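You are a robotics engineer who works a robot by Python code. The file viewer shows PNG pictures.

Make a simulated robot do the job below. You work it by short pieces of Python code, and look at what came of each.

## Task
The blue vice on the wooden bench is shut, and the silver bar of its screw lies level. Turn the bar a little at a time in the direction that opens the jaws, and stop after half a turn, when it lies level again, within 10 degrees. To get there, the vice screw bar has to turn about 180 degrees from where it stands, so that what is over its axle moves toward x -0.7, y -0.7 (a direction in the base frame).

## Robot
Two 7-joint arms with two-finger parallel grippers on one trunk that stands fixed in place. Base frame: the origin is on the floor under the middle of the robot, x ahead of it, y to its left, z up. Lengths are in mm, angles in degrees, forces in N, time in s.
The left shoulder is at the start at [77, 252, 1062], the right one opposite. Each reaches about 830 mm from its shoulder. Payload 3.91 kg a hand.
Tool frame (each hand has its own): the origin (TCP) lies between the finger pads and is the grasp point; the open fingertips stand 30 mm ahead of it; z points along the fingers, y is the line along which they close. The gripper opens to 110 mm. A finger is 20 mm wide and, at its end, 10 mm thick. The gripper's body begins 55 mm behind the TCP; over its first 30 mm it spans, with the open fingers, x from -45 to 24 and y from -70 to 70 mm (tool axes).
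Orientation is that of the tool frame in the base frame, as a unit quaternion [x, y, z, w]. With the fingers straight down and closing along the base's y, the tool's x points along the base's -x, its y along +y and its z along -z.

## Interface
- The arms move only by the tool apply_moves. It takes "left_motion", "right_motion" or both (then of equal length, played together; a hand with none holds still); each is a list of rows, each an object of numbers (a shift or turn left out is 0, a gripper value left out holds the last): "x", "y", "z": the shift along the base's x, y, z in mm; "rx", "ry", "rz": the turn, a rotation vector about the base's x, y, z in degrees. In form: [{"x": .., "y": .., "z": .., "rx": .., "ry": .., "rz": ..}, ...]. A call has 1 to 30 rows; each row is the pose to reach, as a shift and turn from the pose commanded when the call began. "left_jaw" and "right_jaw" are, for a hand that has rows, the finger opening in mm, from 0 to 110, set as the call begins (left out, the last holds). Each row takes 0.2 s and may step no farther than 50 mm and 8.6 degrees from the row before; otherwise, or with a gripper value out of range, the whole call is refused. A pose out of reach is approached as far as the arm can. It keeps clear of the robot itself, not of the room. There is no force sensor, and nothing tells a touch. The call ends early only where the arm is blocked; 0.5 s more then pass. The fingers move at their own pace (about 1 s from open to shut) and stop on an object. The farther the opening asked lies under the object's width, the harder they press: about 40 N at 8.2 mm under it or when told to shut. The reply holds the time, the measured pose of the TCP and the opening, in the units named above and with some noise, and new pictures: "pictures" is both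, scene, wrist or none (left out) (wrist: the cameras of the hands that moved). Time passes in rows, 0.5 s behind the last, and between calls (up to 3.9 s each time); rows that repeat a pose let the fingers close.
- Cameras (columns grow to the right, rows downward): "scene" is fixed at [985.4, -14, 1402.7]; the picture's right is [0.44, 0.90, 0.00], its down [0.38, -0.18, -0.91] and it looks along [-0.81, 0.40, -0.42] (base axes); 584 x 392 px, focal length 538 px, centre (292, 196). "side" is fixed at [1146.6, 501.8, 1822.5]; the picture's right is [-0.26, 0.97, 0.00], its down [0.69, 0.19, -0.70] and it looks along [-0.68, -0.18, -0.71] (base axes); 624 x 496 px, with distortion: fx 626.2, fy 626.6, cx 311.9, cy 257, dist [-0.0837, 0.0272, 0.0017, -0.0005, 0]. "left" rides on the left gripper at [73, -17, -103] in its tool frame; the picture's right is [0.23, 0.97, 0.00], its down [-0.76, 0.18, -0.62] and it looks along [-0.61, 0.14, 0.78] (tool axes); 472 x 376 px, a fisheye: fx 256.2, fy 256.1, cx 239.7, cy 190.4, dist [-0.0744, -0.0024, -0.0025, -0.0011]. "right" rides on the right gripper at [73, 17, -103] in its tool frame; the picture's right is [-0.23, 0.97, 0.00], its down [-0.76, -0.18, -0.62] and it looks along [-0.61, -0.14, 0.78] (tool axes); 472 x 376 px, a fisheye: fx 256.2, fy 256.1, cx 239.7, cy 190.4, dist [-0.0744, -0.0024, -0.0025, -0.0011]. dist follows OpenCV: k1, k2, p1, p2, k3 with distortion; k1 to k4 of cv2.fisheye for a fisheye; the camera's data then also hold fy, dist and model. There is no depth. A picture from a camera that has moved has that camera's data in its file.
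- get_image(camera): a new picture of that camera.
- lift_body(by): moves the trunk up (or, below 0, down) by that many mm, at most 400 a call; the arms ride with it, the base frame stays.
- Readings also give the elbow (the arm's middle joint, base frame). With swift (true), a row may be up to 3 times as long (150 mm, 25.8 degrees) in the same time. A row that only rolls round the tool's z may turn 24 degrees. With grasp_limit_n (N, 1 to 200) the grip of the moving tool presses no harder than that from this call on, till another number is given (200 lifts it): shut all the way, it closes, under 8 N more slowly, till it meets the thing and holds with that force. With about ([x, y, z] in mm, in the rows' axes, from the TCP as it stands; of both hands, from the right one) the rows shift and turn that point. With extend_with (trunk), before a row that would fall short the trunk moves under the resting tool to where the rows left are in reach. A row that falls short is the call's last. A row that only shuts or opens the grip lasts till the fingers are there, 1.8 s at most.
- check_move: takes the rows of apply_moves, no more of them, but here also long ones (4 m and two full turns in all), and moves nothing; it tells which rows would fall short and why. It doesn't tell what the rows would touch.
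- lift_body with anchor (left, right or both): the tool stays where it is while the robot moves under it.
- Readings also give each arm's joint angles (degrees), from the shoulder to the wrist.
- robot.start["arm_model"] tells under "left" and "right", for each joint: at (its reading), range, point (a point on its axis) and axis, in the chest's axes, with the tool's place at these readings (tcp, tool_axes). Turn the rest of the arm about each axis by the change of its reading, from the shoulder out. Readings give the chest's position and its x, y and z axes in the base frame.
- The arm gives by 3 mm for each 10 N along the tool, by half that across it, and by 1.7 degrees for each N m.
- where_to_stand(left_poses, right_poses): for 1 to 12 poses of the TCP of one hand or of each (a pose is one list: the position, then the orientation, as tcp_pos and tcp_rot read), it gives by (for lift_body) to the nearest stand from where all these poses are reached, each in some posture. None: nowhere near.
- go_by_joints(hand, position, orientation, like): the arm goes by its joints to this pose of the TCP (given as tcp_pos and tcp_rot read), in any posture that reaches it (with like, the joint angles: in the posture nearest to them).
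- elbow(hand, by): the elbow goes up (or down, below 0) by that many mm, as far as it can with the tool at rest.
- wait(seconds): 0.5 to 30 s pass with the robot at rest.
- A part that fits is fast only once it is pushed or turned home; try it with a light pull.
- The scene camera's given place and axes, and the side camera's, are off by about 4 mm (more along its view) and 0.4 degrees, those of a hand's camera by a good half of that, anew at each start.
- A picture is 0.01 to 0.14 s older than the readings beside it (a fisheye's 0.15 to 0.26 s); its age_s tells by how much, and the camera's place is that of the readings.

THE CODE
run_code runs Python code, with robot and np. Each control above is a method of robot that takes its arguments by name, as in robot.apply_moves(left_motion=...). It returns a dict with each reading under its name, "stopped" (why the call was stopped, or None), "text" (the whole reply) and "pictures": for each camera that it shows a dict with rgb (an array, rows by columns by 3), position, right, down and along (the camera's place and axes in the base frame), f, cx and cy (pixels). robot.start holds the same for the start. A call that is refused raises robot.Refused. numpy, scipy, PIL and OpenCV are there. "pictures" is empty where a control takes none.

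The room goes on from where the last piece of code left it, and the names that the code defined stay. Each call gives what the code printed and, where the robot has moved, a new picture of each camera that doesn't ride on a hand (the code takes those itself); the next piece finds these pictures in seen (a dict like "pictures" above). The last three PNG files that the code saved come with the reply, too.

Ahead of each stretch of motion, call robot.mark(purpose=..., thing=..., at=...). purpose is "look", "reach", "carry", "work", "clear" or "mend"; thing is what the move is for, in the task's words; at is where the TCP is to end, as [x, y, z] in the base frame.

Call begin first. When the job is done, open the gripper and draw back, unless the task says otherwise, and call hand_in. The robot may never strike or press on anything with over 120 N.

Request:
begin()

```text
The code runs in /workdir/runs/start0.
clock: 0.0
left_tcp_pos: [329.3, 431.0, 1093.6]
left_tcp_rot: [-0.001, 1.0, 0.0, -0.001]
left_opening: 110.0
left_joint angles: [53.2, 118.8, 2.8, 118.6, 126.2, -97.6, 26.4]
left_elbow: [46.7, 545.1, 1224.5]
right_tcp_pos: [429.8, 41.5, 1082.5]
right_tcp_rot: [0.0, 1.0, 0.0, 0.0]
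right_opening: 109.8
right_joint angles: [137.0, 3.2, -70.1, 87.2, -75.4, 110.7, -90.7]
right_elbow: [397.4, -241.6, 1157.8]
trunk travel left (down, up): [-325.0, 189.0]
chest position: [59.2, 1.0, 1073.3]
chest axes: [[0.8457, 0.0003, -0.5337], [-0.0004, 1.0, 0.0], [0.5337, 0.0002, 0.8457]]
at 0 s; pictures: scene, side
```

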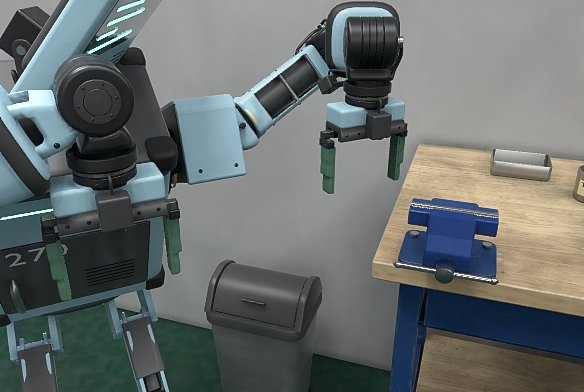

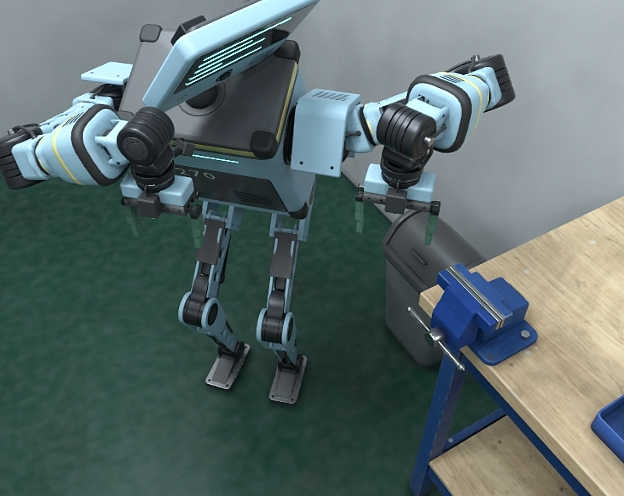

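```python
import pprint, cv2
from PIL import Image
print({k:(v if k not in('pictures',) else list(v.keys())) for k,v in robot.start.items()})
P={}
for c in ['scene','side','left','right']:
    r=robot.get_image(camera=c)
    p=r['pictures'][c]; P[c]=p
    print(c,{k:v for k,v in p.items() if k!='rgb'})
def crop(p,box,s,name):
    im=Image.fromarray(p['rgb']).crop(box); im=im.resize((im.width*s,im.height*s),Image.BICUBIC); im.save(name)
crop(P['scene'],(380,180,520,300),7,'a.png')
crop(P['side'],(395,250,555,390),6,'b.png')
crop(P['left'],(0,0,472,376),2,'c.png')
```

```text
{'stopped': None, 'text': 'clock: 0.0\nleft_tcp_pos: [329.3, 431.0, 1093.6]\nleft_tcp_rot: [-0.001, 1.0, 0.0, -0.001]\nleft_opening: 110.0\nleft_joint angles: [53.2, 118.8, 2.8, 118.6, 126.2, -97.6, 26.4]\nleft_elbow: [46.7, 545.1, 1224.5]\nright_tcp_pos: [429.8, 41.5, 1082.5]\nright_tcp_rot: [0.0, 1.0, 0.0, 0.0]\nright_opening: 109.8\nright_joint angles: [137.0, 3.2, -70.1, 87.2, -75.4, 110.7, -90.7]\nright_elbow: [397.4, -241.6, 1157.8]\ntrunk travel left (down, up): [-325.0, 189.0]\nchest position: [59.2, 1.0, 1073.3]\nchest axes: [[0.8457, 0.0003, -0.5337], [-0.0004, 1.0, 0.0], [0.5337, 0.0002, 0.8457]]', 'clock': 0.0, 'left_tcp_pos': [329.3, 431.0, 1093.6], 'left_tcp_rot': [-0.001, 1.0, 0.0, -0.001], 'left_opening': 110.0, 'left_joint angles': [53.2, 118.8, 2.8, 118.6, 126.2, -97.6, 26.4], 'left_elbow': [46.7, 545.1, 1224.5], 'right_tcp_pos': [429.8, 41.5, 1082.5], 'right_tcp_rot': [0.0, 1.0, 0.0, 0.0], 'right_opening': 109.8, 'right_joint angles': [137.0, 3.2, -70.1, 87.2, -75.4, 110.7, -90.7], 'right_elbow': [397.4, -241.6, 1157.8], 'trunk travel left (down, up)': [-325.0, 189.0], 'chest position': [59.2, 1.0, 1073.3], 'chest axes': [[0.8457, 0.0003, -0.5337], [-0.0004, 1.0, 0.0], [0.5337, 0.0002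, 0.8457]], 'pictures': ['scene', 'right', 'left', 'side'], 'arm_model': {'left': {'at': [53.24, 118.83, 2.76, 118.58, 126.15, -97.63, 26.39], 'range': [[-66.0, 170.0], [-23.0, 147.0], [-147.0, 147.0], [2.0, 144.0], [-164.0, 164.0], [-115.0, 115.0], [-172.0, 172.0]], 'point': [[20.0, 182.0, 0.0], [20.0, 252.0, 0.0], [-18.6, 339.5, 28.8], [-91.6, 542.9, 120.8], [-26.9, 522.4, 197.9], [115.2, 430.6, 320.5], [144.6, 430.6, 274.0]], 'axis': [[0.0, -1.0, 0.0], [0.5985, 0.0, 0.8011], [0.3863, -0.8761, -0.2886], [0.7299, 0.4816, -0.4852], [-0.6801, 0.4395, -0.5868], [-0.3746, -0.8963, -0.2373], [-0.5343, -0.0005, 0.8453]], 'slides': [False, False, False, False, False, False, False], 'tcp': [216.7, 430.7, 159.9], 'tool_axes': [[-0.8453, -0.0012, -0.5343], [-0.0013, 1.0, -0.0003], [0.5343, 0.0005, -0.8453]]}, 'right': {'at': [137.0, 3.18, -70.15, 87.18, -75.36, 110.7, -90.73], 'range': [[-66.0, 170.0], [-23.0, 147.0], [-147.0, 147.0], [2.0, 144.0], [-164.0, 164.0], [-115.0, 115.0], [-172.0, 172.0]], 'point': [[20.0, -182.0, 0.0], [20.0, -252.0, 0.0], [88.0, -257.5, 72.9], [240.2, -242.3, 251.1], [243.4, -153.4, 302.6], [205.9, 42.0, 366.4], [235.3, 42.0, 319.9]], 'axis': [[0.0, -1.0, 0.0], [0.7314, 0.0, -0.682], [0.681, -0.0554, 0.7302], [-0.7007, -0.339, 0.6277], [-0.1791, 0.9353, 0.3053], [-0.8453, 0.0125, -0.5342], [0.5342, 0.0002, -0.8453]], 'slides': [False, False, False, False, False, False, False], 'tcp': [307.4, 42.0, 205.8], 'tool_axes': [[-0.8453, -0.0002, -0.5342], [-0.0003, 1.0, 0.0001], [0.5342, 0.0002, -0.8453]]}}}
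scene {'position': array([ 985.4,  -14. , 1402.7]), 'right': array([0.4412, 0.8974, 0.    ]), 'down': array([ 0.376 , -0.1849, -0.908 ]), 'along': array([-0.8148,  0.4006, -0.419 ]), 'f': 538.5, 'cx': 292.0, 'cy': 196.0, 'age_s': 0.022}
side {'position': array([1146.6,  501.8, 1822.5]), 'right': array([-0.2616,  0.9652,  0.    ]), 'down': array([ 0.6864,  0.186 , -0.7031]), 'along': array([-0.6786, -0.1839, -0.7111]), 'f': 626.2, 'cx': 311.9, 'cy': 257.0, 'fy': 626.6, 'dist': array([-0.0837,  0.0272,  0.0017, -0.0005,  0.    ]), 'model': 'radial', 'age_s': 0.03}
left {'position': array([ 255.4,  412.9, 1195.6]), 'right': array([-2.296e-01,  9.733e-01, -3.000e-04]), 'down': array([0.7604, 0.1796, 0.6241]), 'along': array([ 0.6075,  0.1432, -0.7813]), 'f': 256.2, 'cx': 239.7, 'cy': 190.4, 'fy': 256.1, 'dist': array([-0.0744, -0.0024, -0.0025, -0.0011]), 'model': 'fisheye', 'age_s': 0.201}
right {'position': array([ 357. ,   59.5, 1184.1]), 'right': array([2.258e-01, 9.742e-01, 8.000e-04]), 'down': array([ 0.7611, -0.1769,  0.624 ]), 'along': array([ 0.608 , -0.1403, -0.7814]), 'f': 256.2, 'cx': 239.7, 'cy': 190.4, 'fy': 256.1, 'dist': array([-0.0744, -0.0024, -0.0025, -0.0011]), 'model': 'fisheye', 'age_s': 0.225}
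at 0 s; pictures: a.png, b.png, c.png
```

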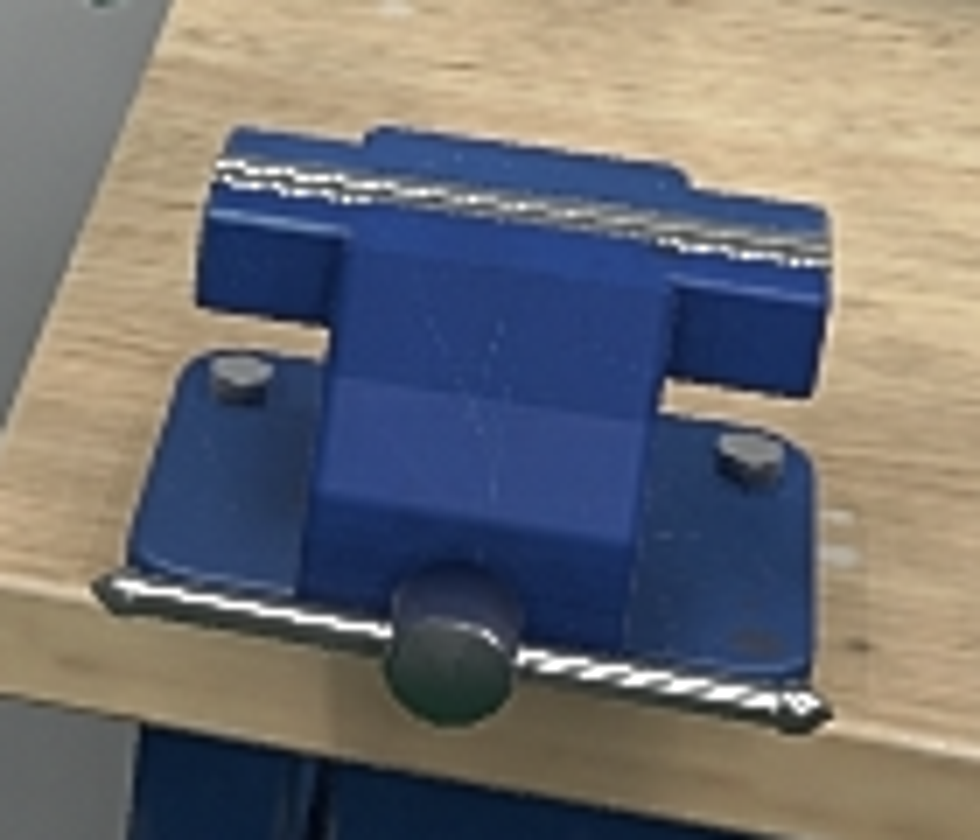

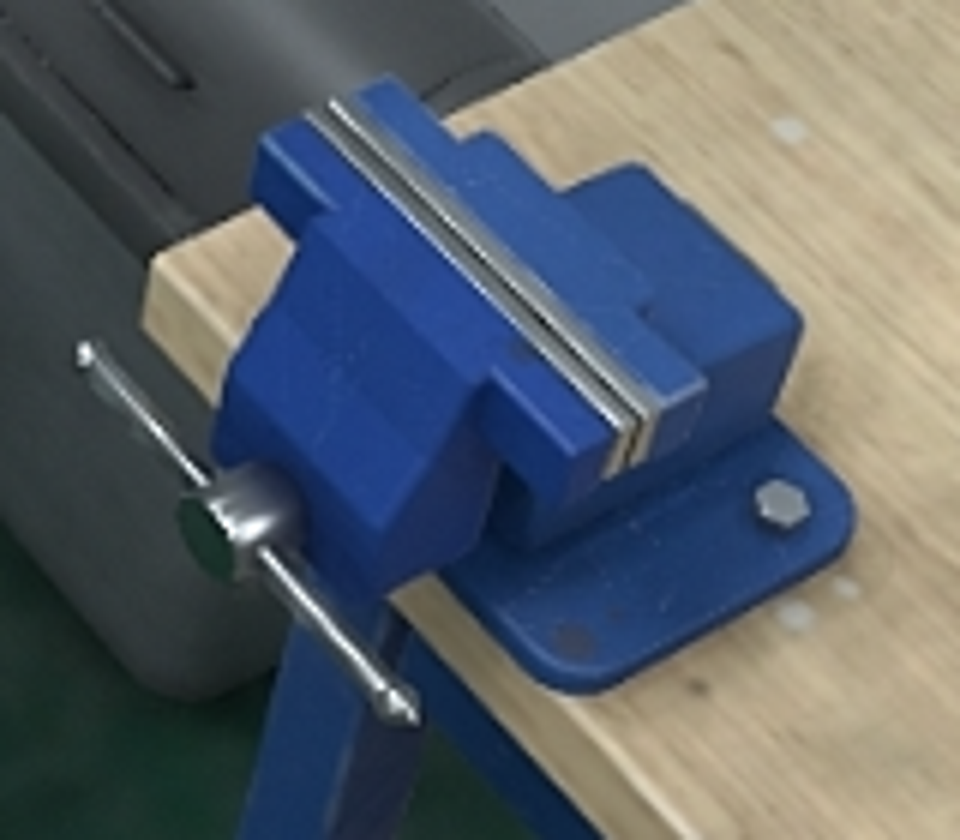

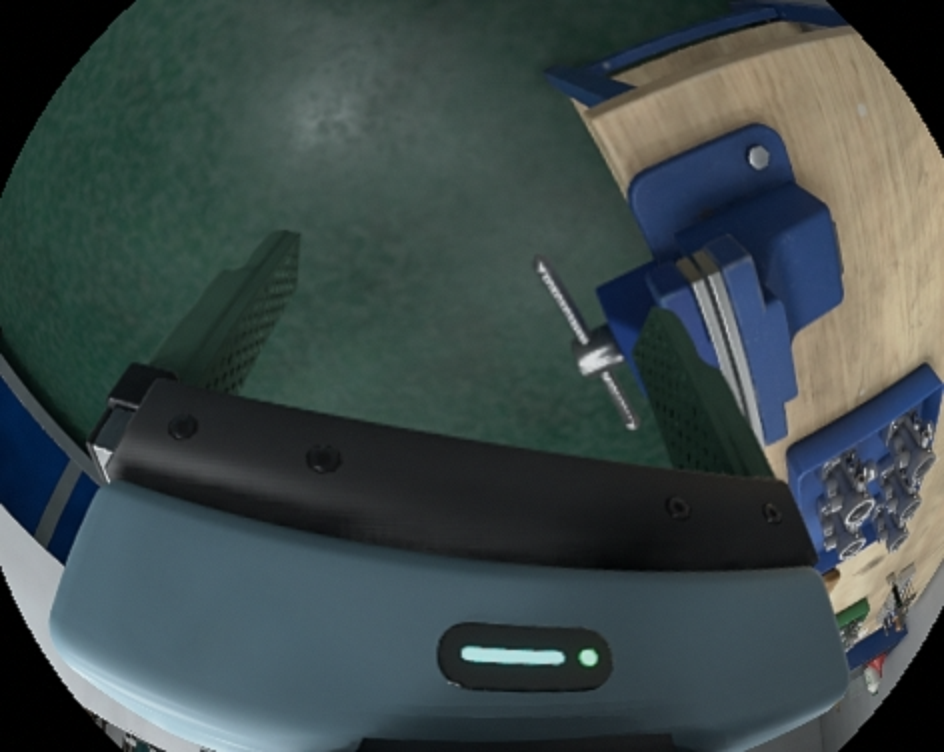

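```python
from scipy.spatial.transform import Rotation as Rot
from scipy.optimize import least_squares
np.set_printoptions(precision=2,suppress=True)
def ray(p,u,v):
    K=np.array([[p['f'],0,p['cx']],[0,p.get('fy',p['f']),p['cy']],[0,0,1.]])
    pt=np.array([[[u,v]]],float)
    if p.get('model')=='fisheye': xy=cv2.fisheye.undistortPoints(pt,K,np.array(p['dist']))[0,0]
    elif p.get('model')=='radial': xy=cv2.undistortPoints(pt,K,np.array(p['dist']))[0,0]
    else: xy=[(u-p['cx'])/p['f'],(v-p['cy'])/p['f']]
    d=xy[0]*p['right']+xy[1]*p['down']+p['along']; return np.array(p['position']),d/np.linalg.norm(d)
def proj(p,X):
    X=np.atleast_2d(X)-p['position']; C=np.c_[X@p['right'],X@p['down'],X@p['along']]
    K=np.array([[p['f'],0,p['cx']],[0,p.get('fy',p['f']),p['cy']],[0,0,1.]])
    if p.get('model')=='fisheye': return cv2.fisheye.projectPoints(C[None],np.zeros(3),np.zeros(3),K,np.array(p['dist']))[0][0]
    return cv2.projectPoints(C,np.zeros(3),np.zeros(3),K,np.array(p.get('dist',np.zeros(5))))[0][:,0]
def tri(rs):
    A=np.zeros((3,3));b=np.zeros(3)
    for o,d in rs:
        M=np.eye(3)-np.outer(d,d);A+=M;b+=M@o
    X=np.linalg.solve(A,b)
    return X,[round(float(np.linalg.norm(np.cross(X-o,d))),1) for o,d in rs]
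sc=lambda u,v: ray(P['scene'],380+u/7,180+v/7)
sd=lambda u,v: ray(P['side'],395+u/6,250+v/6)
lf=lambda u,v: ray(P['left'],u/2,v/2)
pts={'A':[sc(117,592),sd(88,357),lf(541,265)],'B':[sc(803,712),sd(398,704),lf(632,422)],'hubface':[sc(448,672),sd(207,535)],
'hubmid':[sc(452,648),sd(235,523),lf(596,354)],
'boltB':[sc(750,452),sd(783,502)],'boltA':[sc(243,372),lf(759,156)],
'jawfrontA':[sc(208,210),sd(262,140)],'jawfrontB':[sc(825,300),sd(573,456)],
'noseA':[sc(315,490),sd(222,393)],'noseB':[sc(635,540),sd(378,530)]}
for k,rs in pts.items():
    print(k,*tri(rs), 'two:',tri(rs[:2])[0])
```

```text
A [374.01 480.27 922.91] [0.7, 1.5, 2.0] two: [373.02 481.74 922.24]
B [481.66 588.46 922.33] [2.6, 2.3, 2.7] two: [482.51 589.21 924.04]
hubface [435.79 527.37 924.54] [1.3, 1.3] two: [435.79 527.37 924.54]
hubmid [427.72 534.67 923.23] [1.6, 1.0, 1.3] two: [428.74 534.84 924.51]
boltB [357.08 701.13 898.47] [2.1, 2.1] two: [357.08 701.13 898.47]
boltA [261.65 606.51 895.66] [2.2, 2.2] two: [261.65 606.51 895.66]
jawfrontA [ 344.69  521.05 1002.74] [0.2, 0.2] two: [ 344.69  521.05 1002.74]
jawfrontB [ 442.55  620.66 1001.81] [0.7, 0.7] two: [ 442.55  620.66 1001.81]
noseA [394.62 522.72 948.08] [3.1, 3.1] two: [394.62 522.72 948.08]
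noseB [440.54 574.74 949.41] [1.1, 1.1] two: [440.54 574.74 949.41]
at 0 s; pictures: none, as the robot has not moved
```

```python
AM=robot.start['arm_model']['left']
cp=np.array(robot.start['chest position']); ca=np.array(robot.start['chest axes']).T
def fk(q,cp=cp,ca=ca):
    R=np.eye(3);t=np.zeros(3);pts=[]
    for i in range(7):
        a=np.array(AM['axis'][i]);a=a/np.linalg.norm(a);p=np.array(AM['point'][i])
        pts.append(cp+ca@(R@p+t))
        Ri=Rot.from_rotvec(a*np.radians(q[i]-AM['at'][i])).as_matrix()
        t=t+R@(p-Ri@p);R=R@Ri
    return cp+ca@(R@np.array(AM['tcp'])+t), ca@R@np.array(AM['tool_axes']).T, pts
q0=np.array(AM['at']); print(fk(q0)[:2],fk(q0)[2][3])
rg=np.array(AM['range'])
def ik(pos,R,qi,w=0.02):
    def f(q):
        p,Rq,_=fk(q)
        return np.r_[p-pos,200*Rot.from_matrix(Rq@R.T).as_rotvec(),w*(q-qi)]
    s=least_squares(f,np.clip(qi,rg[:,0]+1,rg[:,1]-1),bounds=(rg[:,0],rg[:,1]))
    return s.x,np.linalg.norm(s.fun[:6])
C=np.array([428,534.7,923.]);u=np.array([1,1,0])/2**.5;n=np.array([1,-1,0])/2**.5;zz=np.array([0,0,1.])
def pose(th,side,sx,r=55,back=18):
    Rn=Rot.from_rotvec(n*np.radians(th)).as_matrix()
    z=-n;x=sx*u;R=np.c_[x,np.cross(z,x),z]
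    return C+Rn@(side*r*u)+back*n,Rn@R
rng=np.random.default_rng(0)
for side in(1,-1):
  for sx in (1,-1):
    print('side',side,'sx',sx, robot.where_to_stand(left_poses=[list(pose(t,side,sx)[0])+list(Rot.from_matrix(pose(t,side,sx)[1]).as_quat()) for t in range(0,181,30)])['text'])
    for k in range(6):
        qi=q0 if k==0 else rng.uniform(rg[:,0],rg[:,1])
        q,e=ik(*pose(0,side,sx),qi)
        if e<1: print('  ',q,round(e,2),fk(q)[2][3])
```

```text
(array([ 327.63,  431.8 , 1092.87]), array([[-1., -0.,  0.],
       [-0.,  1.,  0.],
       [-0.,  0., -1.]])) [  45.99  543.9  1224.35]
side 1 sx 1 by: -200.0
   [ 77.94  12.29  13.58  60.92  79.94 115.   -19.78] 0.03 [327.99 330.78 857.37]
   [129.25  -2.7  135.94  60.92 -32.95  90.08  34.1 ] 0.01 [ 409.6   258.36 1081.8 ]
side 1 sx -1 by: -200.0
   [  83.83    0.     37.61   60.93 -122.34 -101.29  -14.2 ] 0.04 [351.54 271.4  874.42]
   [  78.09   11.69   14.66   60.93 -101.07 -114.33  -19.64] 0.04 [328.9  327.9  857.41]
   [  77.93   12.3    13.56   60.92 -100.03 -115.    -19.77] 0.04 [327.94 330.81 857.32]
   [ 106.25  -11.82   87.15   60.9    12.88   85.39 -172.  ] 0.04 [395.49 214.28 972.55]
side -1 sx 1 by: -200.0
   [  62.23    2.98   13.2    91.4  -111.09 -115.    145.17] 0.04 [267.18 277.18 789.59]
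   [  74.51  -19.97   43.09   91.4  -133.57  -91.26  160.41] 0.02 [307.34 158.65 840.68]
   [ 62.24   2.97  13.22  91.38  68.89 115.   -34.83] 0.02 [267.24 277.13 789.63]
side -1 sx -1 by: -200.0
   [ 132.85  -23.    131.05   91.37  -20.87   77.14 -142.38] 0.04 [ 389.54  143.95 1101.19]
   [135.57 -20.64 135.7   91.38 155.01 -78.57  41.14] 0.01 [ 391.32  155.49 1115.11]
   [ 62.24   2.97  13.22  91.37  68.89 115.   145.19] 0.01 [267.24 277.12 789.63]
   [ 62.23   2.97  13.22  91.38  68.89 115.   145.18] 0.03 [267.22 277.14 789.62]
at 0 s; pictures: scene, side
```

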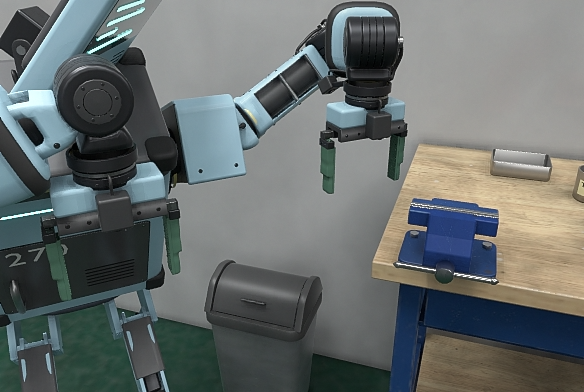

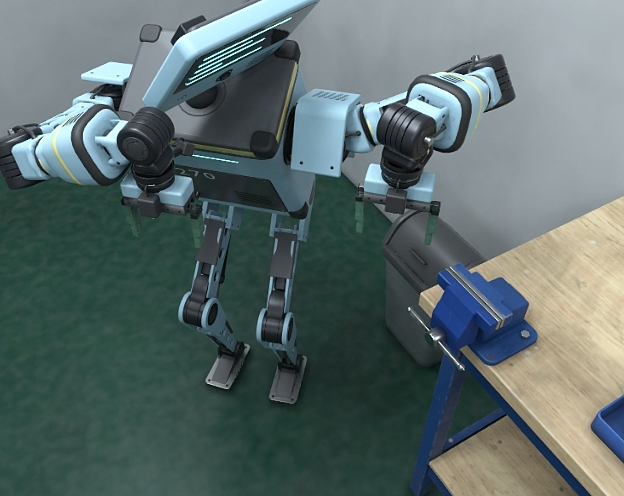

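```python
from scipy.spatial.transform import Slerp
def rv(a,deg): return Rot.from_rotvec(np.array(a,float)*np.radians(deg)).as_matrix()
def gpose(th,side,sx,al,be,r=55,back=18,C=C):
    # al>0: hand above the bar at the start; be>0: hand toward -u at the start
    z=-n;x=sx*u;R=np.c_[x,np.cross(z,x),z]
    R=rv(u,-al)@rv(zz,-be)@R
    Rn=rv(n,th)
    return C+Rn@(side*r*u-back*R[:,2]),Rn@R
print(gpose(0,1,1,30,0)[1][:,2],gpose(0,1,1,0,30)[1][:,2])
p0=np.array(robot.start['left_tcp_pos']);R0=Rot.from_quat(robot.start['left_tcp_rot']).as_matrix()
def row(p,R,pc,Rc):
    d=p-pc;w=np.degrees(Rot.from_matrix(R@Rc.T).as_rotvec())
    return dict(x=float(d[0]),y=float(d[1]),z=float(d[2]),rx=float(w[0]),ry=float(w[1]),rz=float(w[2]))
def chk(side,sx,al,be,r=55,ths=range(0,181,15)):
    pp,Rp=gpose(0,side,sx,al,be,r,back=90)
    rows=[row(pp,Rp,p0,R0)]+[row(*gpose(t,side,sx,al,be,r),p0,R0) for t in ths]
    return robot.check_move(left_motion=rows)
r=chk(1,1,0,0);print(r)
r=chk(1,-1,30,0);print(r['text'])
```

```text
[-0.61  0.61 -0.5 ] [-0.26  0.97  0.  ]
{'stopped': None, 'text': 'left hand would fall short: row 1, 2, 3, 4, 5, 6, 7, 8, 9, 10, 11, 12, 13, 14 (row 1: joint 2, 6 at its end (1 is at the shoulder); short by 136.0 mm and 74.0 degrees; another posture of the arm reaches the last pose; with extend_with the robot looks for a place from which the rows are in reach)', 'left hand would fall short': 'row 1, 2, 3, 4, 5, 6, 7, 8, 9, 10, 11, 12, 13, 14 (row 1: joint 2, 6 at its end (1 is at the shoulder); short by 136.0 mm and 74.0 degrees; another posture of the arm reaches the last pose; with extend_with the robot looks for a place from which the rows are in reach)', 'pictures': {}}
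left hand would fall short: row 8, 9, 10, 11, 12, 13, 14 (row 8: joint 2, 6 at its end (1 is at the shoulder); short by 5.0 mm and 4.0 degrees; another posture of the arm reaches the last pose; with extend_with the robot looks for a place from which the rows are in reach)
at 0 s; pictures: scene, side
```

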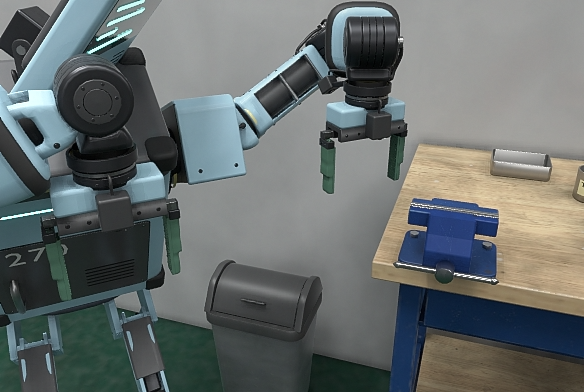

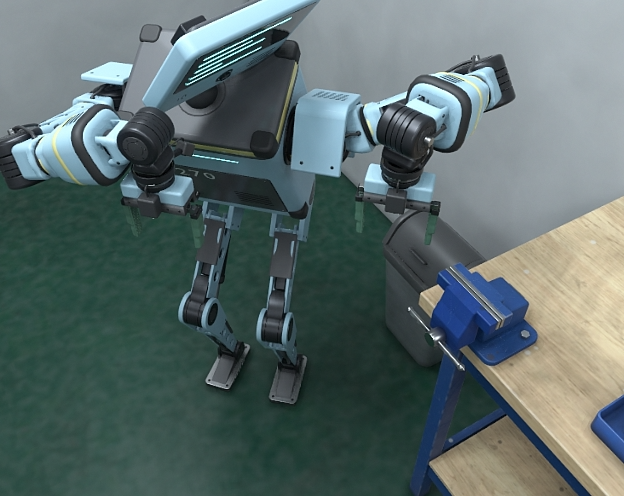

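```python
import time
t=time.time()
for side in (1,-1):
  for sx in (-1,1):
    for al in (0,20,35,50):
      for be in (-20,0,20):
        try:
            s=chk(side,sx,al,be)['text']
        except Exception as e: s=str(e)
        import re
        m=re.search(r'\((row.*?degrees)',s)
        print(side,sx,al,be,(s.split('(')[0][27:]+m.group(1)) if m else s[:150])
print(time.time()-t)
```

```text
1 -1 0 -20  row 1, 2, 3, 4, 5, 6, 7, 10, 11, 12, 13, 14 row 1: joint 2, 6 at its end (1 is at the shoulder); short by 101.0 mm and 37.0 degrees
1 -1 0 0  row 1, 2, 3, 4, 5, 6, 7, 8, 9, 10, 11, 12, 13, 14 row 1: joint 2, 6 at its end (1 is at the shoulder); short by 72.0 mm and 26.0 degrees
1 -1 0 20  row 1, 2, 3, 4, 5, 6, 7, 8, 9, 10, 11, 12, 13, 14 row 1: joint 2, 6 at its end (1 is at the shoulder); short by 40.0 mm and 15.0 degrees
1 -1 20 -20  row 1, 2, 3, 10, 11, 12, 13, 14 row 1: joint 2, 6 at its end (1 is at the shoulder); short by 69.0 mm and 22.0 degrees
1 -1 20 0  row 1, 2, 7, 8, 9, 10, 11, 12, 13, 14 row 1: joint 2, 6 at its end (1 is at the shoulder); short by 29.0 mm and 9.0 degrees
1 -1 20 20  row 6, 7, 8, 9, 10, 11, 12, 13, 14 row 6: joint 2, 6 at its end (1 is at the shoulder); short by 13.0 mm and 15.0 degrees
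1 -1 35 -20  row 1, 2, 10, 11, 12, 13, 14 row 1: joint 2, 6 at its end (1 is at the shoulder); short by 41.0 mm and 12.0 degrees
1 -1 35 0  row 9, 10, 11, 12, 13, 14 row 9: joint 2, 6 at its end (1 is at the shoulder); short by 16.0 mm and 16.0 degrees
1 -1 35 20  row 7, 8, 9, 10, 11, 12, 13, 14 row 7: joint 2, 6 at its end (1 is at the shoulder); short by 9.0 mm and 11.0 degrees
1 -1 50 -20  row 1, 10, 11, 12, 13, 14 row 1: joint 2, 6 at its end (1 is at the shoulder); short by 12.0 mm and 3.0 degrees
1 -1 50 0  row 9, 10, 11, 12, 13, 14 row 9: joint 2, 6 at its end (1 is at the shoulder); short by 10.0 mm and 10.0 degrees
1 -1 50 20  row 8, 9, 10, 11, 12, 13, 14 row 8: joint 2, 6 at its end (1 is at the shoulder); short by 16.0 mm and 16.0 degrees
1 1 0 -20  row 1, 2, 3, 4, 5, 6, 7, 13, 14 row 1: joint 2, 6 at its end (1 is at the shoulder); short by 149.0 mm and 68.0 degrees
1 1 0 0  row 1, 2, 3, 4, 5, 6, 7, 8, 9, 10, 11, 12, 13, 14 row 1: joint 2, 6 at its end (1 is at the shoulder); short by 136.0 mm and 74.0 degrees
1 1 0 20  row 1, 2, 3, 4, 5, 6, 7, 8, 9, 10, 11, 12, 13, 14 row 1: joint 2, 6 at its end (1 is at the shoulder); short by 120.0 mm and 77.0 degrees
1 1 20 -20  row 1, 2, 3, 4, 11, 12, 13, 14 row 1: joint 2, 6 at its end (1 is at the shoulder); short by 115.0 mm and 55.0 degrees
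1 1 20 0  row 1, 2, 8, 9, 10, 11, 12, 13, 14 row 1: joint 2, 6 at its end (1 is at the shoulder); short by 89.0 mm and 50.0 degrees
1 1 20 20  row 6, 7, 8, 9, 10, 11, 12, 13, 14 row 6: joint 2, 6 at its end (1 is at the shoulder); short by 12.0 mm and 15.0 degrees
1 1 35 -20  row 1, 2, 11, 12, 13, 14 row 1: joint 2, 6 at its end (1 is at the shoulder); short by 81.0 mm and 40.0 degrees
1 1 35 0  row 9, 10, 11, 12, 13, 14 row 9: joint 2, 6 at its end (1 is at the shoulder); short by 15.0 mm and 17.0 degrees
1 1 35 20  row 7, 8, 9, 10, 11, 12, 13, 14 row 7: joint 2, 6 at its end (1 is at the shoulder); short by 9.0 mm and 11.0 degrees
1 1 50 -20  row 1, 10, 11, 12, 13, 14 row 1: joint 2, 6 at its end (1 is at the shoulder); short by 33.0 mm and 16.0 degrees
1 1 50 0  row 9, 10, 11, 12, 13, 14 row 9: joint 2, 6 at its end (1 is at the shoulder); short by 10.0 mm and 10.0 degrees
1 1 50 20  row 8, 9, 10, 11, 12, 13, 14 row 8: joint 2, 6 at its end (1 is at the shoulder); short by 15.0 mm and 18.0 degrees
-1 -1 0 -20  row 1, 2, 3, 4, 5, 10, 11, 12, 13 row 1: joint 2, 6 at its end (1 is at the shoulder); short by 69.0 mm and 34.0 degrees
-1 -1 0 0  row 1, 2, 3, 4, 5, 6, 7, 8, 9, 10, 11, 12, 13, 14 row 1: joint 2, 6 at its end (1 is at the shoulder); short by 57.0 mm and 27.0 degrees
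-1 -1 0 20  row 1, 2, 3, 4, 5, 6, 7, 8, 9, 10, 11, 12, 13, 14 row 1: joint 2, 6 at its end (1 is at the shoulder); short by 44.0 mm and 21.0 degrees
-1 -1 20 -20  row 1, 2, 10, 11, 12, 13, 14 row 1: joint 2, 6 at its end (1 is at the shoulder); short by 36.0 mm and 16.0 degrees
-1 -1 20 0  row 1, 8, 9, 10, 11, 12, 13, 14 row 1: joint 2, 6 at its end (1 is at the shoulder); short by 17.0 mm and 8.0 degrees
-1 -1 20 20  row 1, 5, 6, 7, 8, 9, 10, 11, 12, 13, 14 row 1: joint 2, 6 at its end (1 is at the shoulder); short by 7.0 mm and 3.0 degrees
-1 -1 35 -20  row 1, 10, 11, 12, 13, 14 row 1: joint 2, 6 at its end (1 is at the shoulder); short by 5.0 mm and 2.0 degrees
-1 -1 35 0  row 9, 10, 11, 12, 13, 14 row 9: joint 2, 6 at its end (1 is at the shoulder); short by 10.0 mm and 12.0 degrees
-1 -1 35 20  row 6, 7, 8, 9, 10, 11, 12, 13, 14 row 6: joint 2, 6 at its end (1 is at the shoulder); short by 3.0 mm and 4.0 degrees
-1 -1 50 -20  row 10, 11, 12, 13, 14 row 10: joint 6, 7 at its end (1 is at the shoulder); short by 5.0 mm and 8.0 degrees
-1 -1 50 0  row 9, 10, 11, 12, 13, 14 row 9: joint 2, 6, 7 at its end (1 is at the shoulder); short by 9.0 mm and 11.0 degrees
-1 -1 50 20  row 7, 8, 9, 10, 11, 12, 13, 14 row 7: joint 2, 6 at its end (1 is at the shoulder); short by 8.0 mm and 9.0 degrees
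-1 1 0 -20  row 1, 2, 3, 4, 5 row 1: joint 2, 6 at its end (1 is at the shoulder); short by 93.0 mm and 57.0 degrees
-1 1 0 0  row 1, 2, 3, 4, 5, 6, 7, 8, 9, 10, 11, 12, 13, 14 row 1: joint 2, 6 at its end (1 is at the shoulder); short by 89.0 mm and 64.0 degrees
-1 1 0 20  row 1, 2, 3, 4, 5, 6, 7, 8, 9, 10, 11, 12, 13, 14 row 1: joint 2, 6 at its end (1 is at the shoulder); short by 83.0 mm and 69.0 degrees
-1 1 20 -20  row 1, 2, 12, 13, 14 row 1: joint 2, 6 at its end (1 is at the shoulder); short by 58.0 mm and 38.0 degrees
-1 1 20 0  row 1, 2, 8, 9, 10, 11, 12, 13, 14 row 1: joint 2, 6 at its end (1 is at the shoulder); short by 43.0 mm and 33.0 degrees
-1 1 20 20  row 1, 5, 6, 7, 8, 9, 10, 11, 12, 13, 14 row 1: joint 2, 6 at its end (1 is at the shoulder); short by 28.0 mm and 24.0 degrees
-1 1 35 -20  row 1, 12, 13, 14 row 1: joint 2, 6 at its end (1 is at the shoulder); short by 15.0 mm and 10.0 degrees
-1 1 35 0  row 9, 10, 11, 12, 13, 14 row 9: joint 2, 6 at its end (1 is at the shoulder); short by 9.0 mm and 11.0 degrees
-1 1 35 20  row 6, 7, 8, 9, 10, 11, 12, 13, 14 row 6: joint 2, 6 at its end (1 is at the shoulder); short by 3.0 mm and 4.0 degrees
-1 1 50 -20  row 11, 12, 13, 14 row 11: joint 2, 6 at its end (1 is at the shoulder); short by 5.0 mm and 6.0 degrees
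-1 1 50 0  row 9, 10, 11, 12, 13, 14 row 9: joint 2, 6 at its end (1 is at the shoulder); short by 6.0 mm and 7.0 degrees
-1 1 50 20  row 7, 8, 9, 10, 11, 12, 13, 14 row 7: joint 2, 6 at its end (1 is at the shoulder); short by 7.0 mm and 9.0 degrees
31.034647226333618
at 0 s; pictures: scene, side
```

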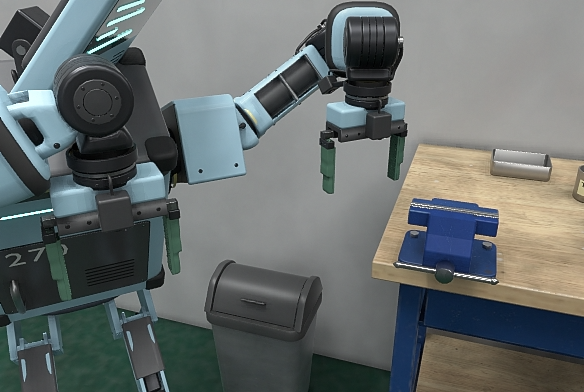

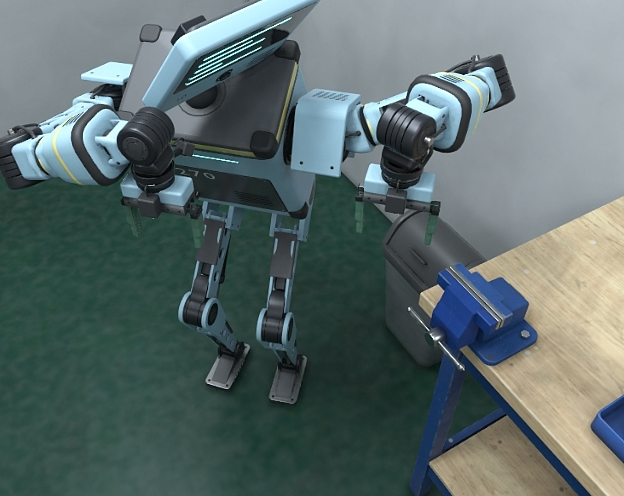

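```python
def vc(X): X=np.array(X)-C; return np.array([X@u,X@n,X[2]])
for k,rs in {'noseA':[sc(315,490),sd(222,393)],'noseB':[sc(635,540),sd(378,530)],'kneeA':[sc(333,378),sd(272,305)],'kneeB':[sc(650,420),sd(432,455)],
 'topA':[sc(345,245),sd(322,215)],'topB':[sc(668,285),sd(485,385)],'jawA':[sc(208,210),sd(262,140)],'jawB':[sc(825,300),sd(573,456)],'hubface':[sc(448,672),sd(207,535)],
 'benchcorner':[ray(P['scene'],372.5,262),sd(157,258)]}.items():
    X,e=tri(rs);print(k,vc(X),e)
def seq(al1,be1,al2,be2,split=90,r=55):
    L=[gpose(0,1,-1,al1,be1,r,back=70)]+[gpose(t,1,-1,al1,be1,r) for t in np.linspace(0,split,7)]
    L+=[gpose(t,1,-1,al2,be2,r) for t in np.linspace(split,180,7)]+[gpose(180,1,-1,al2,be2,r,back=90)]
    return L
for a in [(35,0,0,-35),(40,0,0,-40),(45,0,0,-45),(45,-10,-10,-45),(45,10,10,-45),(40,0,-10,-45),(40,0,10,-45),(40,0,-20,-45),(50,0,0,-55)]:
    s=robot.check_move(left_motion=[row(p,R,p0,R0) for p,R in seq(*a)])['text'];print(a,s[:200])
```

```text
noseA [-32.07 -15.14  25.08] [3.1, 3.1]
noseB [ 37.18 -19.45  26.41] [1.1, 1.1]
kneeA [-34.13 -31.78  49.  ] [0.1, 0.1]
kneeB [ 36.52 -34.89  50.13] [1.5, 1.5]
topA [-36.35 -47.12  77.26] [1.0, 1.0]
topB [ 37.42 -47.04  77.96] [0.2, 0.2]
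jawA [-68.56 -49.26  79.74] [0.2, 0.2]
jawB [ 71.07 -50.49  78.81] [0.7, 0.7]
hubface [ 0.32 10.69  1.54] [1.3, 1.3]
benchcorner [-129.    -75.21  -48.81] [0.9, 0.9]
(35, 0, 0, -35) left hand would fall short: row 11, 12, 13, 14, 15, 16 (row 11: joint 2, 7 at its end (1 is at the shoulder); short by 15.0 mm and 13.0 degrees; another posture of the arm reaches the last pose; with 
(40, 0, 0, -40) left hand would fall short: row 11, 12, 13, 14, 15, 16 (row 11: joint 2, 7 at its end (1 is at the shoulder); short by 15.0 mm and 12.0 degrees; another posture of the arm reaches the last pose; with 
(45, 0, 0, -45) left hand would fall short: row 11, 12, 13, 14, 15, 16 (row 11: joint 2, 7 at its end (1 is at the shoulder); short by 13.0 mm and 11.0 degrees; another posture of the arm reaches the last pose; with 
(45, -10, -10, -45) left hand would fall short: row 11, 12, 13, 14, 15, 16 (row 11: joint 2, 7 at its end (1 is at the shoulder); short by 15.0 mm and 15.0 degrees; another posture of the arm reaches the last pose; with 
(45, 10, 10, -45) left hand would fall short: row 8, 9, 11, 12, 13, 14, 15, 16 (row 8: joint 2, 6 at its end (1 is at the shoulder); short by 8.0 mm and 8.0 degrees; another posture of the arm reaches the last pose; wi
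(40, 0, -10, -45) left hand would fall short: row 11, 12, 13, 14, 15, 16 (row 11: joint 2, 7 at its end (1 is at the shoulder); short by 15.0 mm and 15.0 degrees; another posture of the arm reaches the last pose; with 
(40, 0, 10, -45) left hand would fall short: row 11, 12, 13, 14, 15, 16 (row 11: joint 6, 7 at its end (1 is at the shoulder); short by 10.0 mm and 8.0 degrees; another posture of the arm reaches the last pose; with e
(40, 0, -20, -45) left hand would fall short: row 11, 12, 13, 14, 16 (row 11: joint 2, 7 at its end (1 is at the shoulder); short by 17.0 mm and 18.0 degrees; another posture of the arm reaches the last pose; with exte
(50, 0, 0, -55) left hand would fall short: row 11, 12, 13, 14, 15, 16 (row 11: joint 2, 7 at its end (1 is at the shoulder); short by 11.0 mm and 9.0 degrees; another posture of the arm reaches the last pose; with e
at 0 s; pictures: scene, side
```

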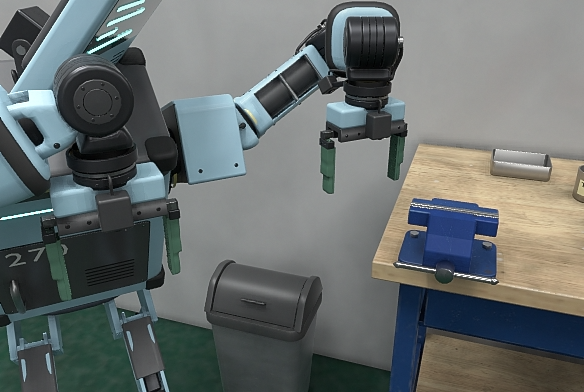

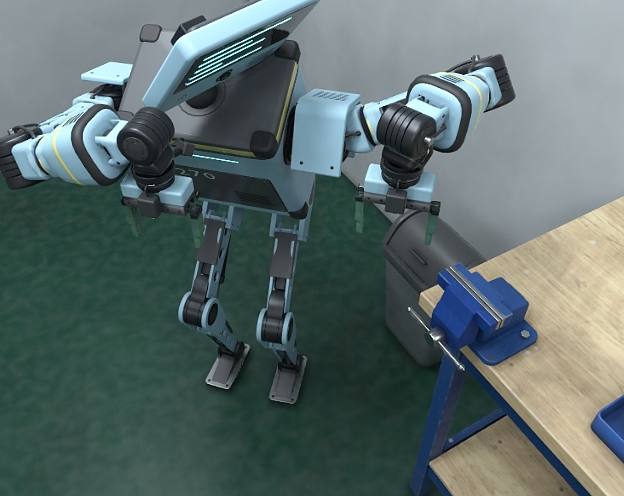

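```python
def seq(al1,be1,al2,be2,split=90,r=55,sx=1,side=1):
    L=[gpose(0,side,sx,al1,be1,r,back=60)]+[gpose(t,side,sx,al1,be1,r) for t in np.linspace(0,split,7)]
    L+=[gpose(t,side,sx,al2,be2,r) for t in np.linspace(split,180,7)]+[gpose(180,side,sx,al2,be2,r,back=90)]
    return L
for side in (1,-1):
  for a in [(35,0,0,-35),(40,0,0,-40),(45,0,0,-45),(45,10,0,-45),(40,10,-10,-45),(40,10,-20,-45),(50,0,0,-55),(50,0,-10,-50)]:
    s=robot.check_move(left_motion=[row(p,R,p0,R0) for p,R in seq(*a,side=side)])['text'];print(side,a,s[:160])
def track(L,q=q0,N=6,verbose=True):
    p,R,_=fk(q)
    for (p1,R1) in L:
        sl=Slerp([0,1],Rot.from_matrix([R,R1]))
        M=max(2,int(np.degrees(Rot.from_matrix(R1@R.T).magnitude())/8)+1)
        for s in np.linspace(0,1,M+1)[1:]:
            pos=p+(p1-p)*s;Rr=sl(s).as_matrix();qi=q.copy()
            mid=rg.mean(1);hw=(rg[:,1]-rg[:,0])/2
            def f(q):
                pp,Rq,_=fk(q)
                return np.r_[pp-pos,200*Rot.from_matrix(Rq@Rr.T).as_rotvec(),0.02*(q-qi),0.04*np.maximum(0,np.abs(q-mid)-(hw-30))]
            so=least_squares(f,np.clip(qi,rg[:,0]+.1,rg[:,1]-.1),bounds=(rg[:,0],rg[:,1]));q=so.x
        p,R=p1,R1
        if verbose: print(np.round(q),round(np.linalg.norm(so.fun[:6]),1),np.round(fk(q)[2][3]),np.round(fk(q)[2][5]))
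    return q
track(seq(45,0,0,-45))
```

```text
1 (35, 0, 0, -35) left hand would fall short: row 15, 16 (row 15: joint 2, 6 at its end (1 is at the shoulder); short by 9.0 mm and 8.0 degrees; another posture of the arm reache
1 (40, 0, 0, -40) left hand would fall short: row 15, 16 (row 15: joint 2, 6 at its end (1 is at the shoulder); short by 7.0 mm and 7.0 degrees; another posture of the arm reache
1 (45, 0, 0, -45) left hand would fall short: row 15, 16 (row 15: joint 2, 6 at its end (1 is at the shoulder); short by 7.0 mm and 5.0 degrees; another posture of the arm reache
1 (45, 10, 0, -45) left hand would fall short: row 8, 9, 15, 16 (row 8: joint 2, 6 at its end (1 is at the shoulder); short by 8.0 mm and 8.0 degrees; another posture of the arm r
1 (40, 10, -10, -45) left hand would fall short: row 8, 9, 16 (row 8: joint 2, 6 at its end (1 is at the shoulder); short by 10.0 mm and 11.0 degrees; another posture of the arm rea
1 (40, 10, -20, -45) left hand would fall short: row 8, 9, 16 (row 8: joint 2, 6 at its end (1 is at the shoulder); short by 10.0 mm and 11.0 degrees; another posture of the arm rea
1 (50, 0, 0, -55) left hand would fall short: row 15, 16 (row 15: joint 2, 6 at its end (1 is at the shoulder); short by 4.0 mm and 3.0 degrees; another posture of the arm reache
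1 (50, 0, -10, -50) left hand would fall short: row 16 (row 16: joint 2, 6 at its end (1 is at the shoulder); short by 54.0 mm and 0.0 degrees; another posture of the arm reaches t
-1 (35, 0, 0, -35) left hand would fall short: row 16 (row 16: joint 2, 6 at its end (1 is at the shoulder); short by 35.0 mm and 0.0 degrees; another posture of the arm reaches t
-1 (40, 0, 0, -40) left hand would fall short: row 16 (row 16: joint 2, 6 at its end (1 is at the shoulder); short by 26.0 mm and 0.0 degrees; another posture of the arm reaches t
-1 (45, 0, 0, -45) left hand would fall short: row 16 (row 16: joint 2, 6 at its end (1 is at the shoulder); short by 14.0 mm and 0.0 degrees; another posture of the arm reaches t
-1 (45, 10, 0, -45) left hand would fall short: row 8, 9, 16 (row 8: joint 2, 6 at its end (1 is at the shoulder); short by 9.0 mm and 11.0 degrees; another posture of the arm reac
-1 (40, 10, -10, -45) left hand would fall short: row 8, 9 (row 8: joint 2, 6 at its end (1 is at the shoulder); short by 10.0 mm and 13.0 degrees; another posture of the arm reaches
-1 (40, 10, -20, -45) left hand would fall short: row 8, 9 (row 8: joint 2, 6 at its end (1 is at the shoulder); short by 10.0 mm and 13.0 degrees; another posture of the arm reaches
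-1 (50, 0, 0, -55) every row is in reach
-1 (50, 0, -10, -50) every row is in reach
[ -20.  140.   24.   72.  105. -104. -126.] 0.0 [ 300.  459. 1201.] [ 592.  449. 1100.]
[ -20.  135.   23.   76.  102. -101. -124.] 0.0 [ 286.  479. 1190.] [ 571.  470. 1070.]
[ -14.  133.   22.   88.   92.  -98. -108.] 0.0 [ 265.  488. 1206.] [ 543.  441. 1079.]
[ -9. 132.  20.  98.  83. -98. -92.] 0.0 [ 250.  493. 1217.] [ 514.  412. 1078.]
[  -7.  133.   17.  107.   75. -100.  -76.] 0.0 [ 245.  490. 1227.] [ 486.  385. 1066.]
[  -6.  135.   15.  114.   68. -103.  -59.] 0.0 [ 250.  481. 1234.] [ 461.  360. 1044.]
[  -9.  139.   12.  119.   63. -109.  -41.] 0.0 [ 267.  465. 1236.] [ 442.  340. 1014.]
[ -14.  144.   10.  121.   62. -115.  -23.] 0.0 [ 294.  443. 1231.] [428. 327. 978.]
[  -5.  136.   17.   91.  107. -104.  -29.] 0.0 [ 249.  477. 1240.] [ 532.  431. 1125.]
[  -0.  135.   16.  103.   99. -101.  -11.] 0.0 [ 231.  482. 1251.] [ 495.  394. 1118.]
[   1.  135.   16.  114.   90. -101.    7.] 0.0 [ 225.  483. 1254.] [ 461.  359. 1098.]
[  -1.  136.   15.  122.   82. -102.   27.] 0.0 [ 235.  477. 1253.] [ 431.  330. 1066.]
[  -7.  140.   15.  127.   75. -106.   46.] 0.0 [ 261.  463. 1245.] [ 408.  307. 1024.]
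[ -15.  144.   14.  129.   71. -111.   66.] 0.0 [ 297.  442. 1227.] [394. 293. 975.]
[ -22.  147.   12.  127.   68. -115.   82.] 12.4 [ 323.  429. 1203.] [388. 294. 933.]
[ -22.  147.   23.  130.   75. -115.   83.] 49.2 [ 324.  425. 1207.] [383. 245. 963.]
at 0 s; pictures: scene, side
```

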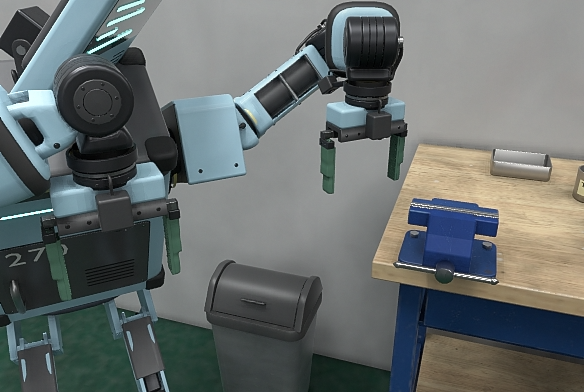

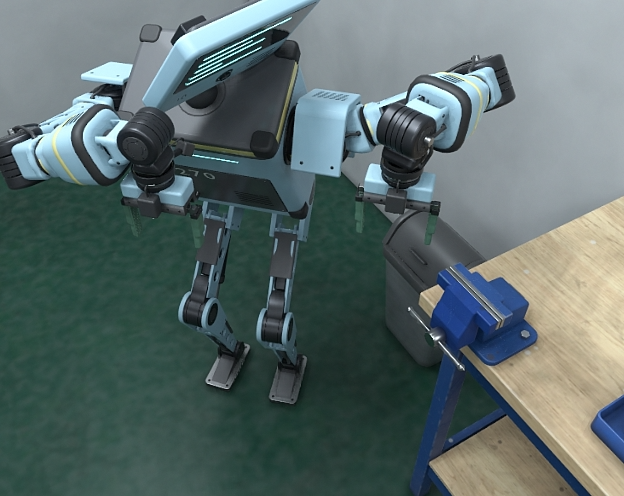

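```python
import itertools
prof=np.array([[-17,-40],[-17,26],[-32,50],[-46,79],[-150,79],[-150,-40]],float)
def dpoly(Q,poly):
    d=np.full(len(Q),1e9)
    for a,b in zip(poly,np.roll(poly,-1,0)):
        t=np.clip((Q-a)@(b-a)/((b-a)@(b-a)),0,1);d=np.minimum(d,np.linalg.norm(Q-a-t[:,None]*(b-a),axis=1))
    ins=np.array([cv2.pointPolygonTest(poly.astype(np.float32),(float(x),float(y)),False)>0 for x,y in Q])
    return np.where(ins,0,d)
def clear(p,R,op):
    F=[[x,s*(op/2+y),z] for x in(-10,0,10) for s in(-1,1) for y in(0,10) for z in(30,20,10,0)]+[[x,s*(op/2+18),z] for x in(-10,10) for s in(-1,1) for z in(-10,-30,-55)]
    F+=[[x,y,z] for x in(-45,24) for y in(-70,0,70) for z in(-55,-85)]
    W=p+np.array(F)@R.T-C;V=np.c_[W@u,W@n,W[:,2]]
    d1=np.hypot(dpoly(V[:,1:],prof),np.maximum(0,np.abs(V[:,0])-37))
    d2=np.hypot(dpoly(V[:,1:],np.array([[-48,50],[-48,80],[-120,80],[-120,50.]])),np.maximum(0,np.abs(V[:,0])-71))
    return min(d1.min(),d2.min())
def plan(al1,be1,al2,be2,r,back,split=90):
    S1=[gpose(t,1,1,al1,be1,r,back) for t in np.linspace(0,split,7)]
    G=[gpose(split,1,1,al1+(al2-al1)*s,be1+(be2-be1)*s,r,back) for s in np.linspace(0,1,5)]
    S2=[gpose(t,1,1,al2,be2,r,back) for t in np.linspace(split,180,7)]
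    return S1,G,S2
for a in [(35,-15,-15,-35),(35,-10,-20,-35),(40,-15,-20,-40),(40,-20,-25,-35),(45,-15,-20,-40)]:
    S1,G,S2=plan(*a,58,17)
    pre=gpose(0,1,1,a[0],a[1],58,60); out=(S2[-1][0]-40*S2[-1][1][:,2]+np.array([0,0,15]),S2[-1][1])
    L=[pre]+S1+G[1:]+S2[1:]+[out]
    print(a,robot.check_move(left_motion=[row(p,R,p0,R0) for p,R in L])['text'][:170])
    print('  clear',[round(clear(*x,8)) for x in S1],[round(clear(*x,22)) for x in G],[round(clear(*x,8)) for x in S2],clear(*S1[0],36))
    if a==(40,-15,-20,-40): track(L)
```

```text
(35, -15, -15, -35) left hand would fall short: row 1 (row 1: joint 2, 6 at its end (1 is at the shoulder); short by 42.0 mm and 22.0 degrees; another posture of the arm reaches the last pos
  clear [8, 5, 1, 6, 9, 11, 11] [7, 10, 14, 17, 13] [15, 15, 13, 10, 7, 9, 10] 7.9760941507764755
(35, -10, -20, -35) every row is in reach
  clear [9, 6, 1, 5, 9, 10, 10] [7, 10, 15, 16, 12] [14, 14, 12, 8, 6, 8, 9] 8.894496160207822
(40, -15, -20, -40) every row is in reach
  clear [8, 5, 0, 5, 8, 10, 10] [7, 10, 15, 16, 12] [14, 14, 12, 8, 6, 9, 10] 7.976094150776554
[ -35.  147.   24.   44.  114. -115. -140.] 1.4 [ 350.  424. 1147.] [ 644.  490. 1079.]
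[ -32.  142.   21.   55.  114. -110. -135.] 0.0 [ 331.  448. 1157.] [ 615.  505. 1052.]
[ -22.  139.   20.   69.  107. -104. -117.] 0.0 [ 303.  462. 1191.] [ 589.  479. 1076.]
[ -15.  137.   20.   82.   99. -101. -100.] 0.0 [ 277.  475. 1212.] [ 559.  449. 1090.]
[  -9.  135.   19.   94.   90. -100.  -83.] 0.0 [ 257.  482. 1226.] [ 528.  418. 1093.]
[  -5.  135.   17.  104.   82. -101.  -66.] 0.0 [ 246.  482. 1236.] [ 497.  387. 1084.]
[  -4.  137.   15.  112.   75. -103.  -49.] 0.0 [ 247.  476. 1244.] [ 469.  359. 1064.]
[  -6.  140.   13.  118.   70. -108.  -30.] 0.0 [ 260.  463. 1246.] [ 445.  336. 1035.]
[  -9.  141.   15.  107.   85. -108.  -31.] 0.0 [ 271.  454. 1244.] [ 494.  353. 1056.]
[ -11.  142.   16.   95.   98. -109.  -30.] 0.0 [ 280.  450. 1240.] [ 533.  384. 1077.]
[ -12.  142.   15.   85.  109. -110.  -27.] 0.0 [ 285.  451. 1233.] [ 560.  424. 1096.]
[ -13.  141.   14.   76.  120. -111.  -23.] 0.0 [ 285.  456. 1227.] [ 572.  468. 1114.]
[  -6.  139.   14.   90.  113. -105.   -4.] 0.0 [ 255.  467. 1246.] [ 535.  431. 1122.]
[  -1.  136.   15.  102.  104. -102.   14.] 0.0 [ 235.  477. 1253.] [ 499.  395. 1116.]
[   0.  135.   16.  113.   95. -101.   32.] 0.0 [ 228.  481. 1253.] [ 465.  361. 1096.]
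[  -2.  136.   16.  121.   87. -101.   51.] 0.0 [ 236.  479. 1250.] [ 436.  332. 1065.]
[  -7.  138.   16.  126.   79. -104.   71.] 0.0 [ 260.  468. 1241.] [ 413.  309. 1025.]
[ -15.  142.   15.  128.   73. -109.   90.] 0.0 [ 294.  450. 1222.] [398. 294. 977.]
[ -14.  147.   21.  129.   81. -111.   91.] 0.0 [ 300.  427. 1239.] [ 400.  256. 1003.]
(40, -20, -25, -35) left hand would fall short: row 1 (row 1: joint 2, 6 at its end (1 is at the shoulder); short by 42.0 mm and 20.0 degrees; another posture of the arm reaches the last pos
  clear [7, 5, 1, 6, 9, 11, 11] [7, 10, 15, 16, 11] [14, 14, 12, 7, 5, 7, 9] 7.156811928907203
(45, -15, -20, -40) every row is in reach
  clear [8, 6, 1, 4, 8, 10, 10] [6, 9, 14, 17, 12] [14, 14, 12, 8, 6, 9, 10] 7.976094150776554
at 0 s; pictures: scene, side
```

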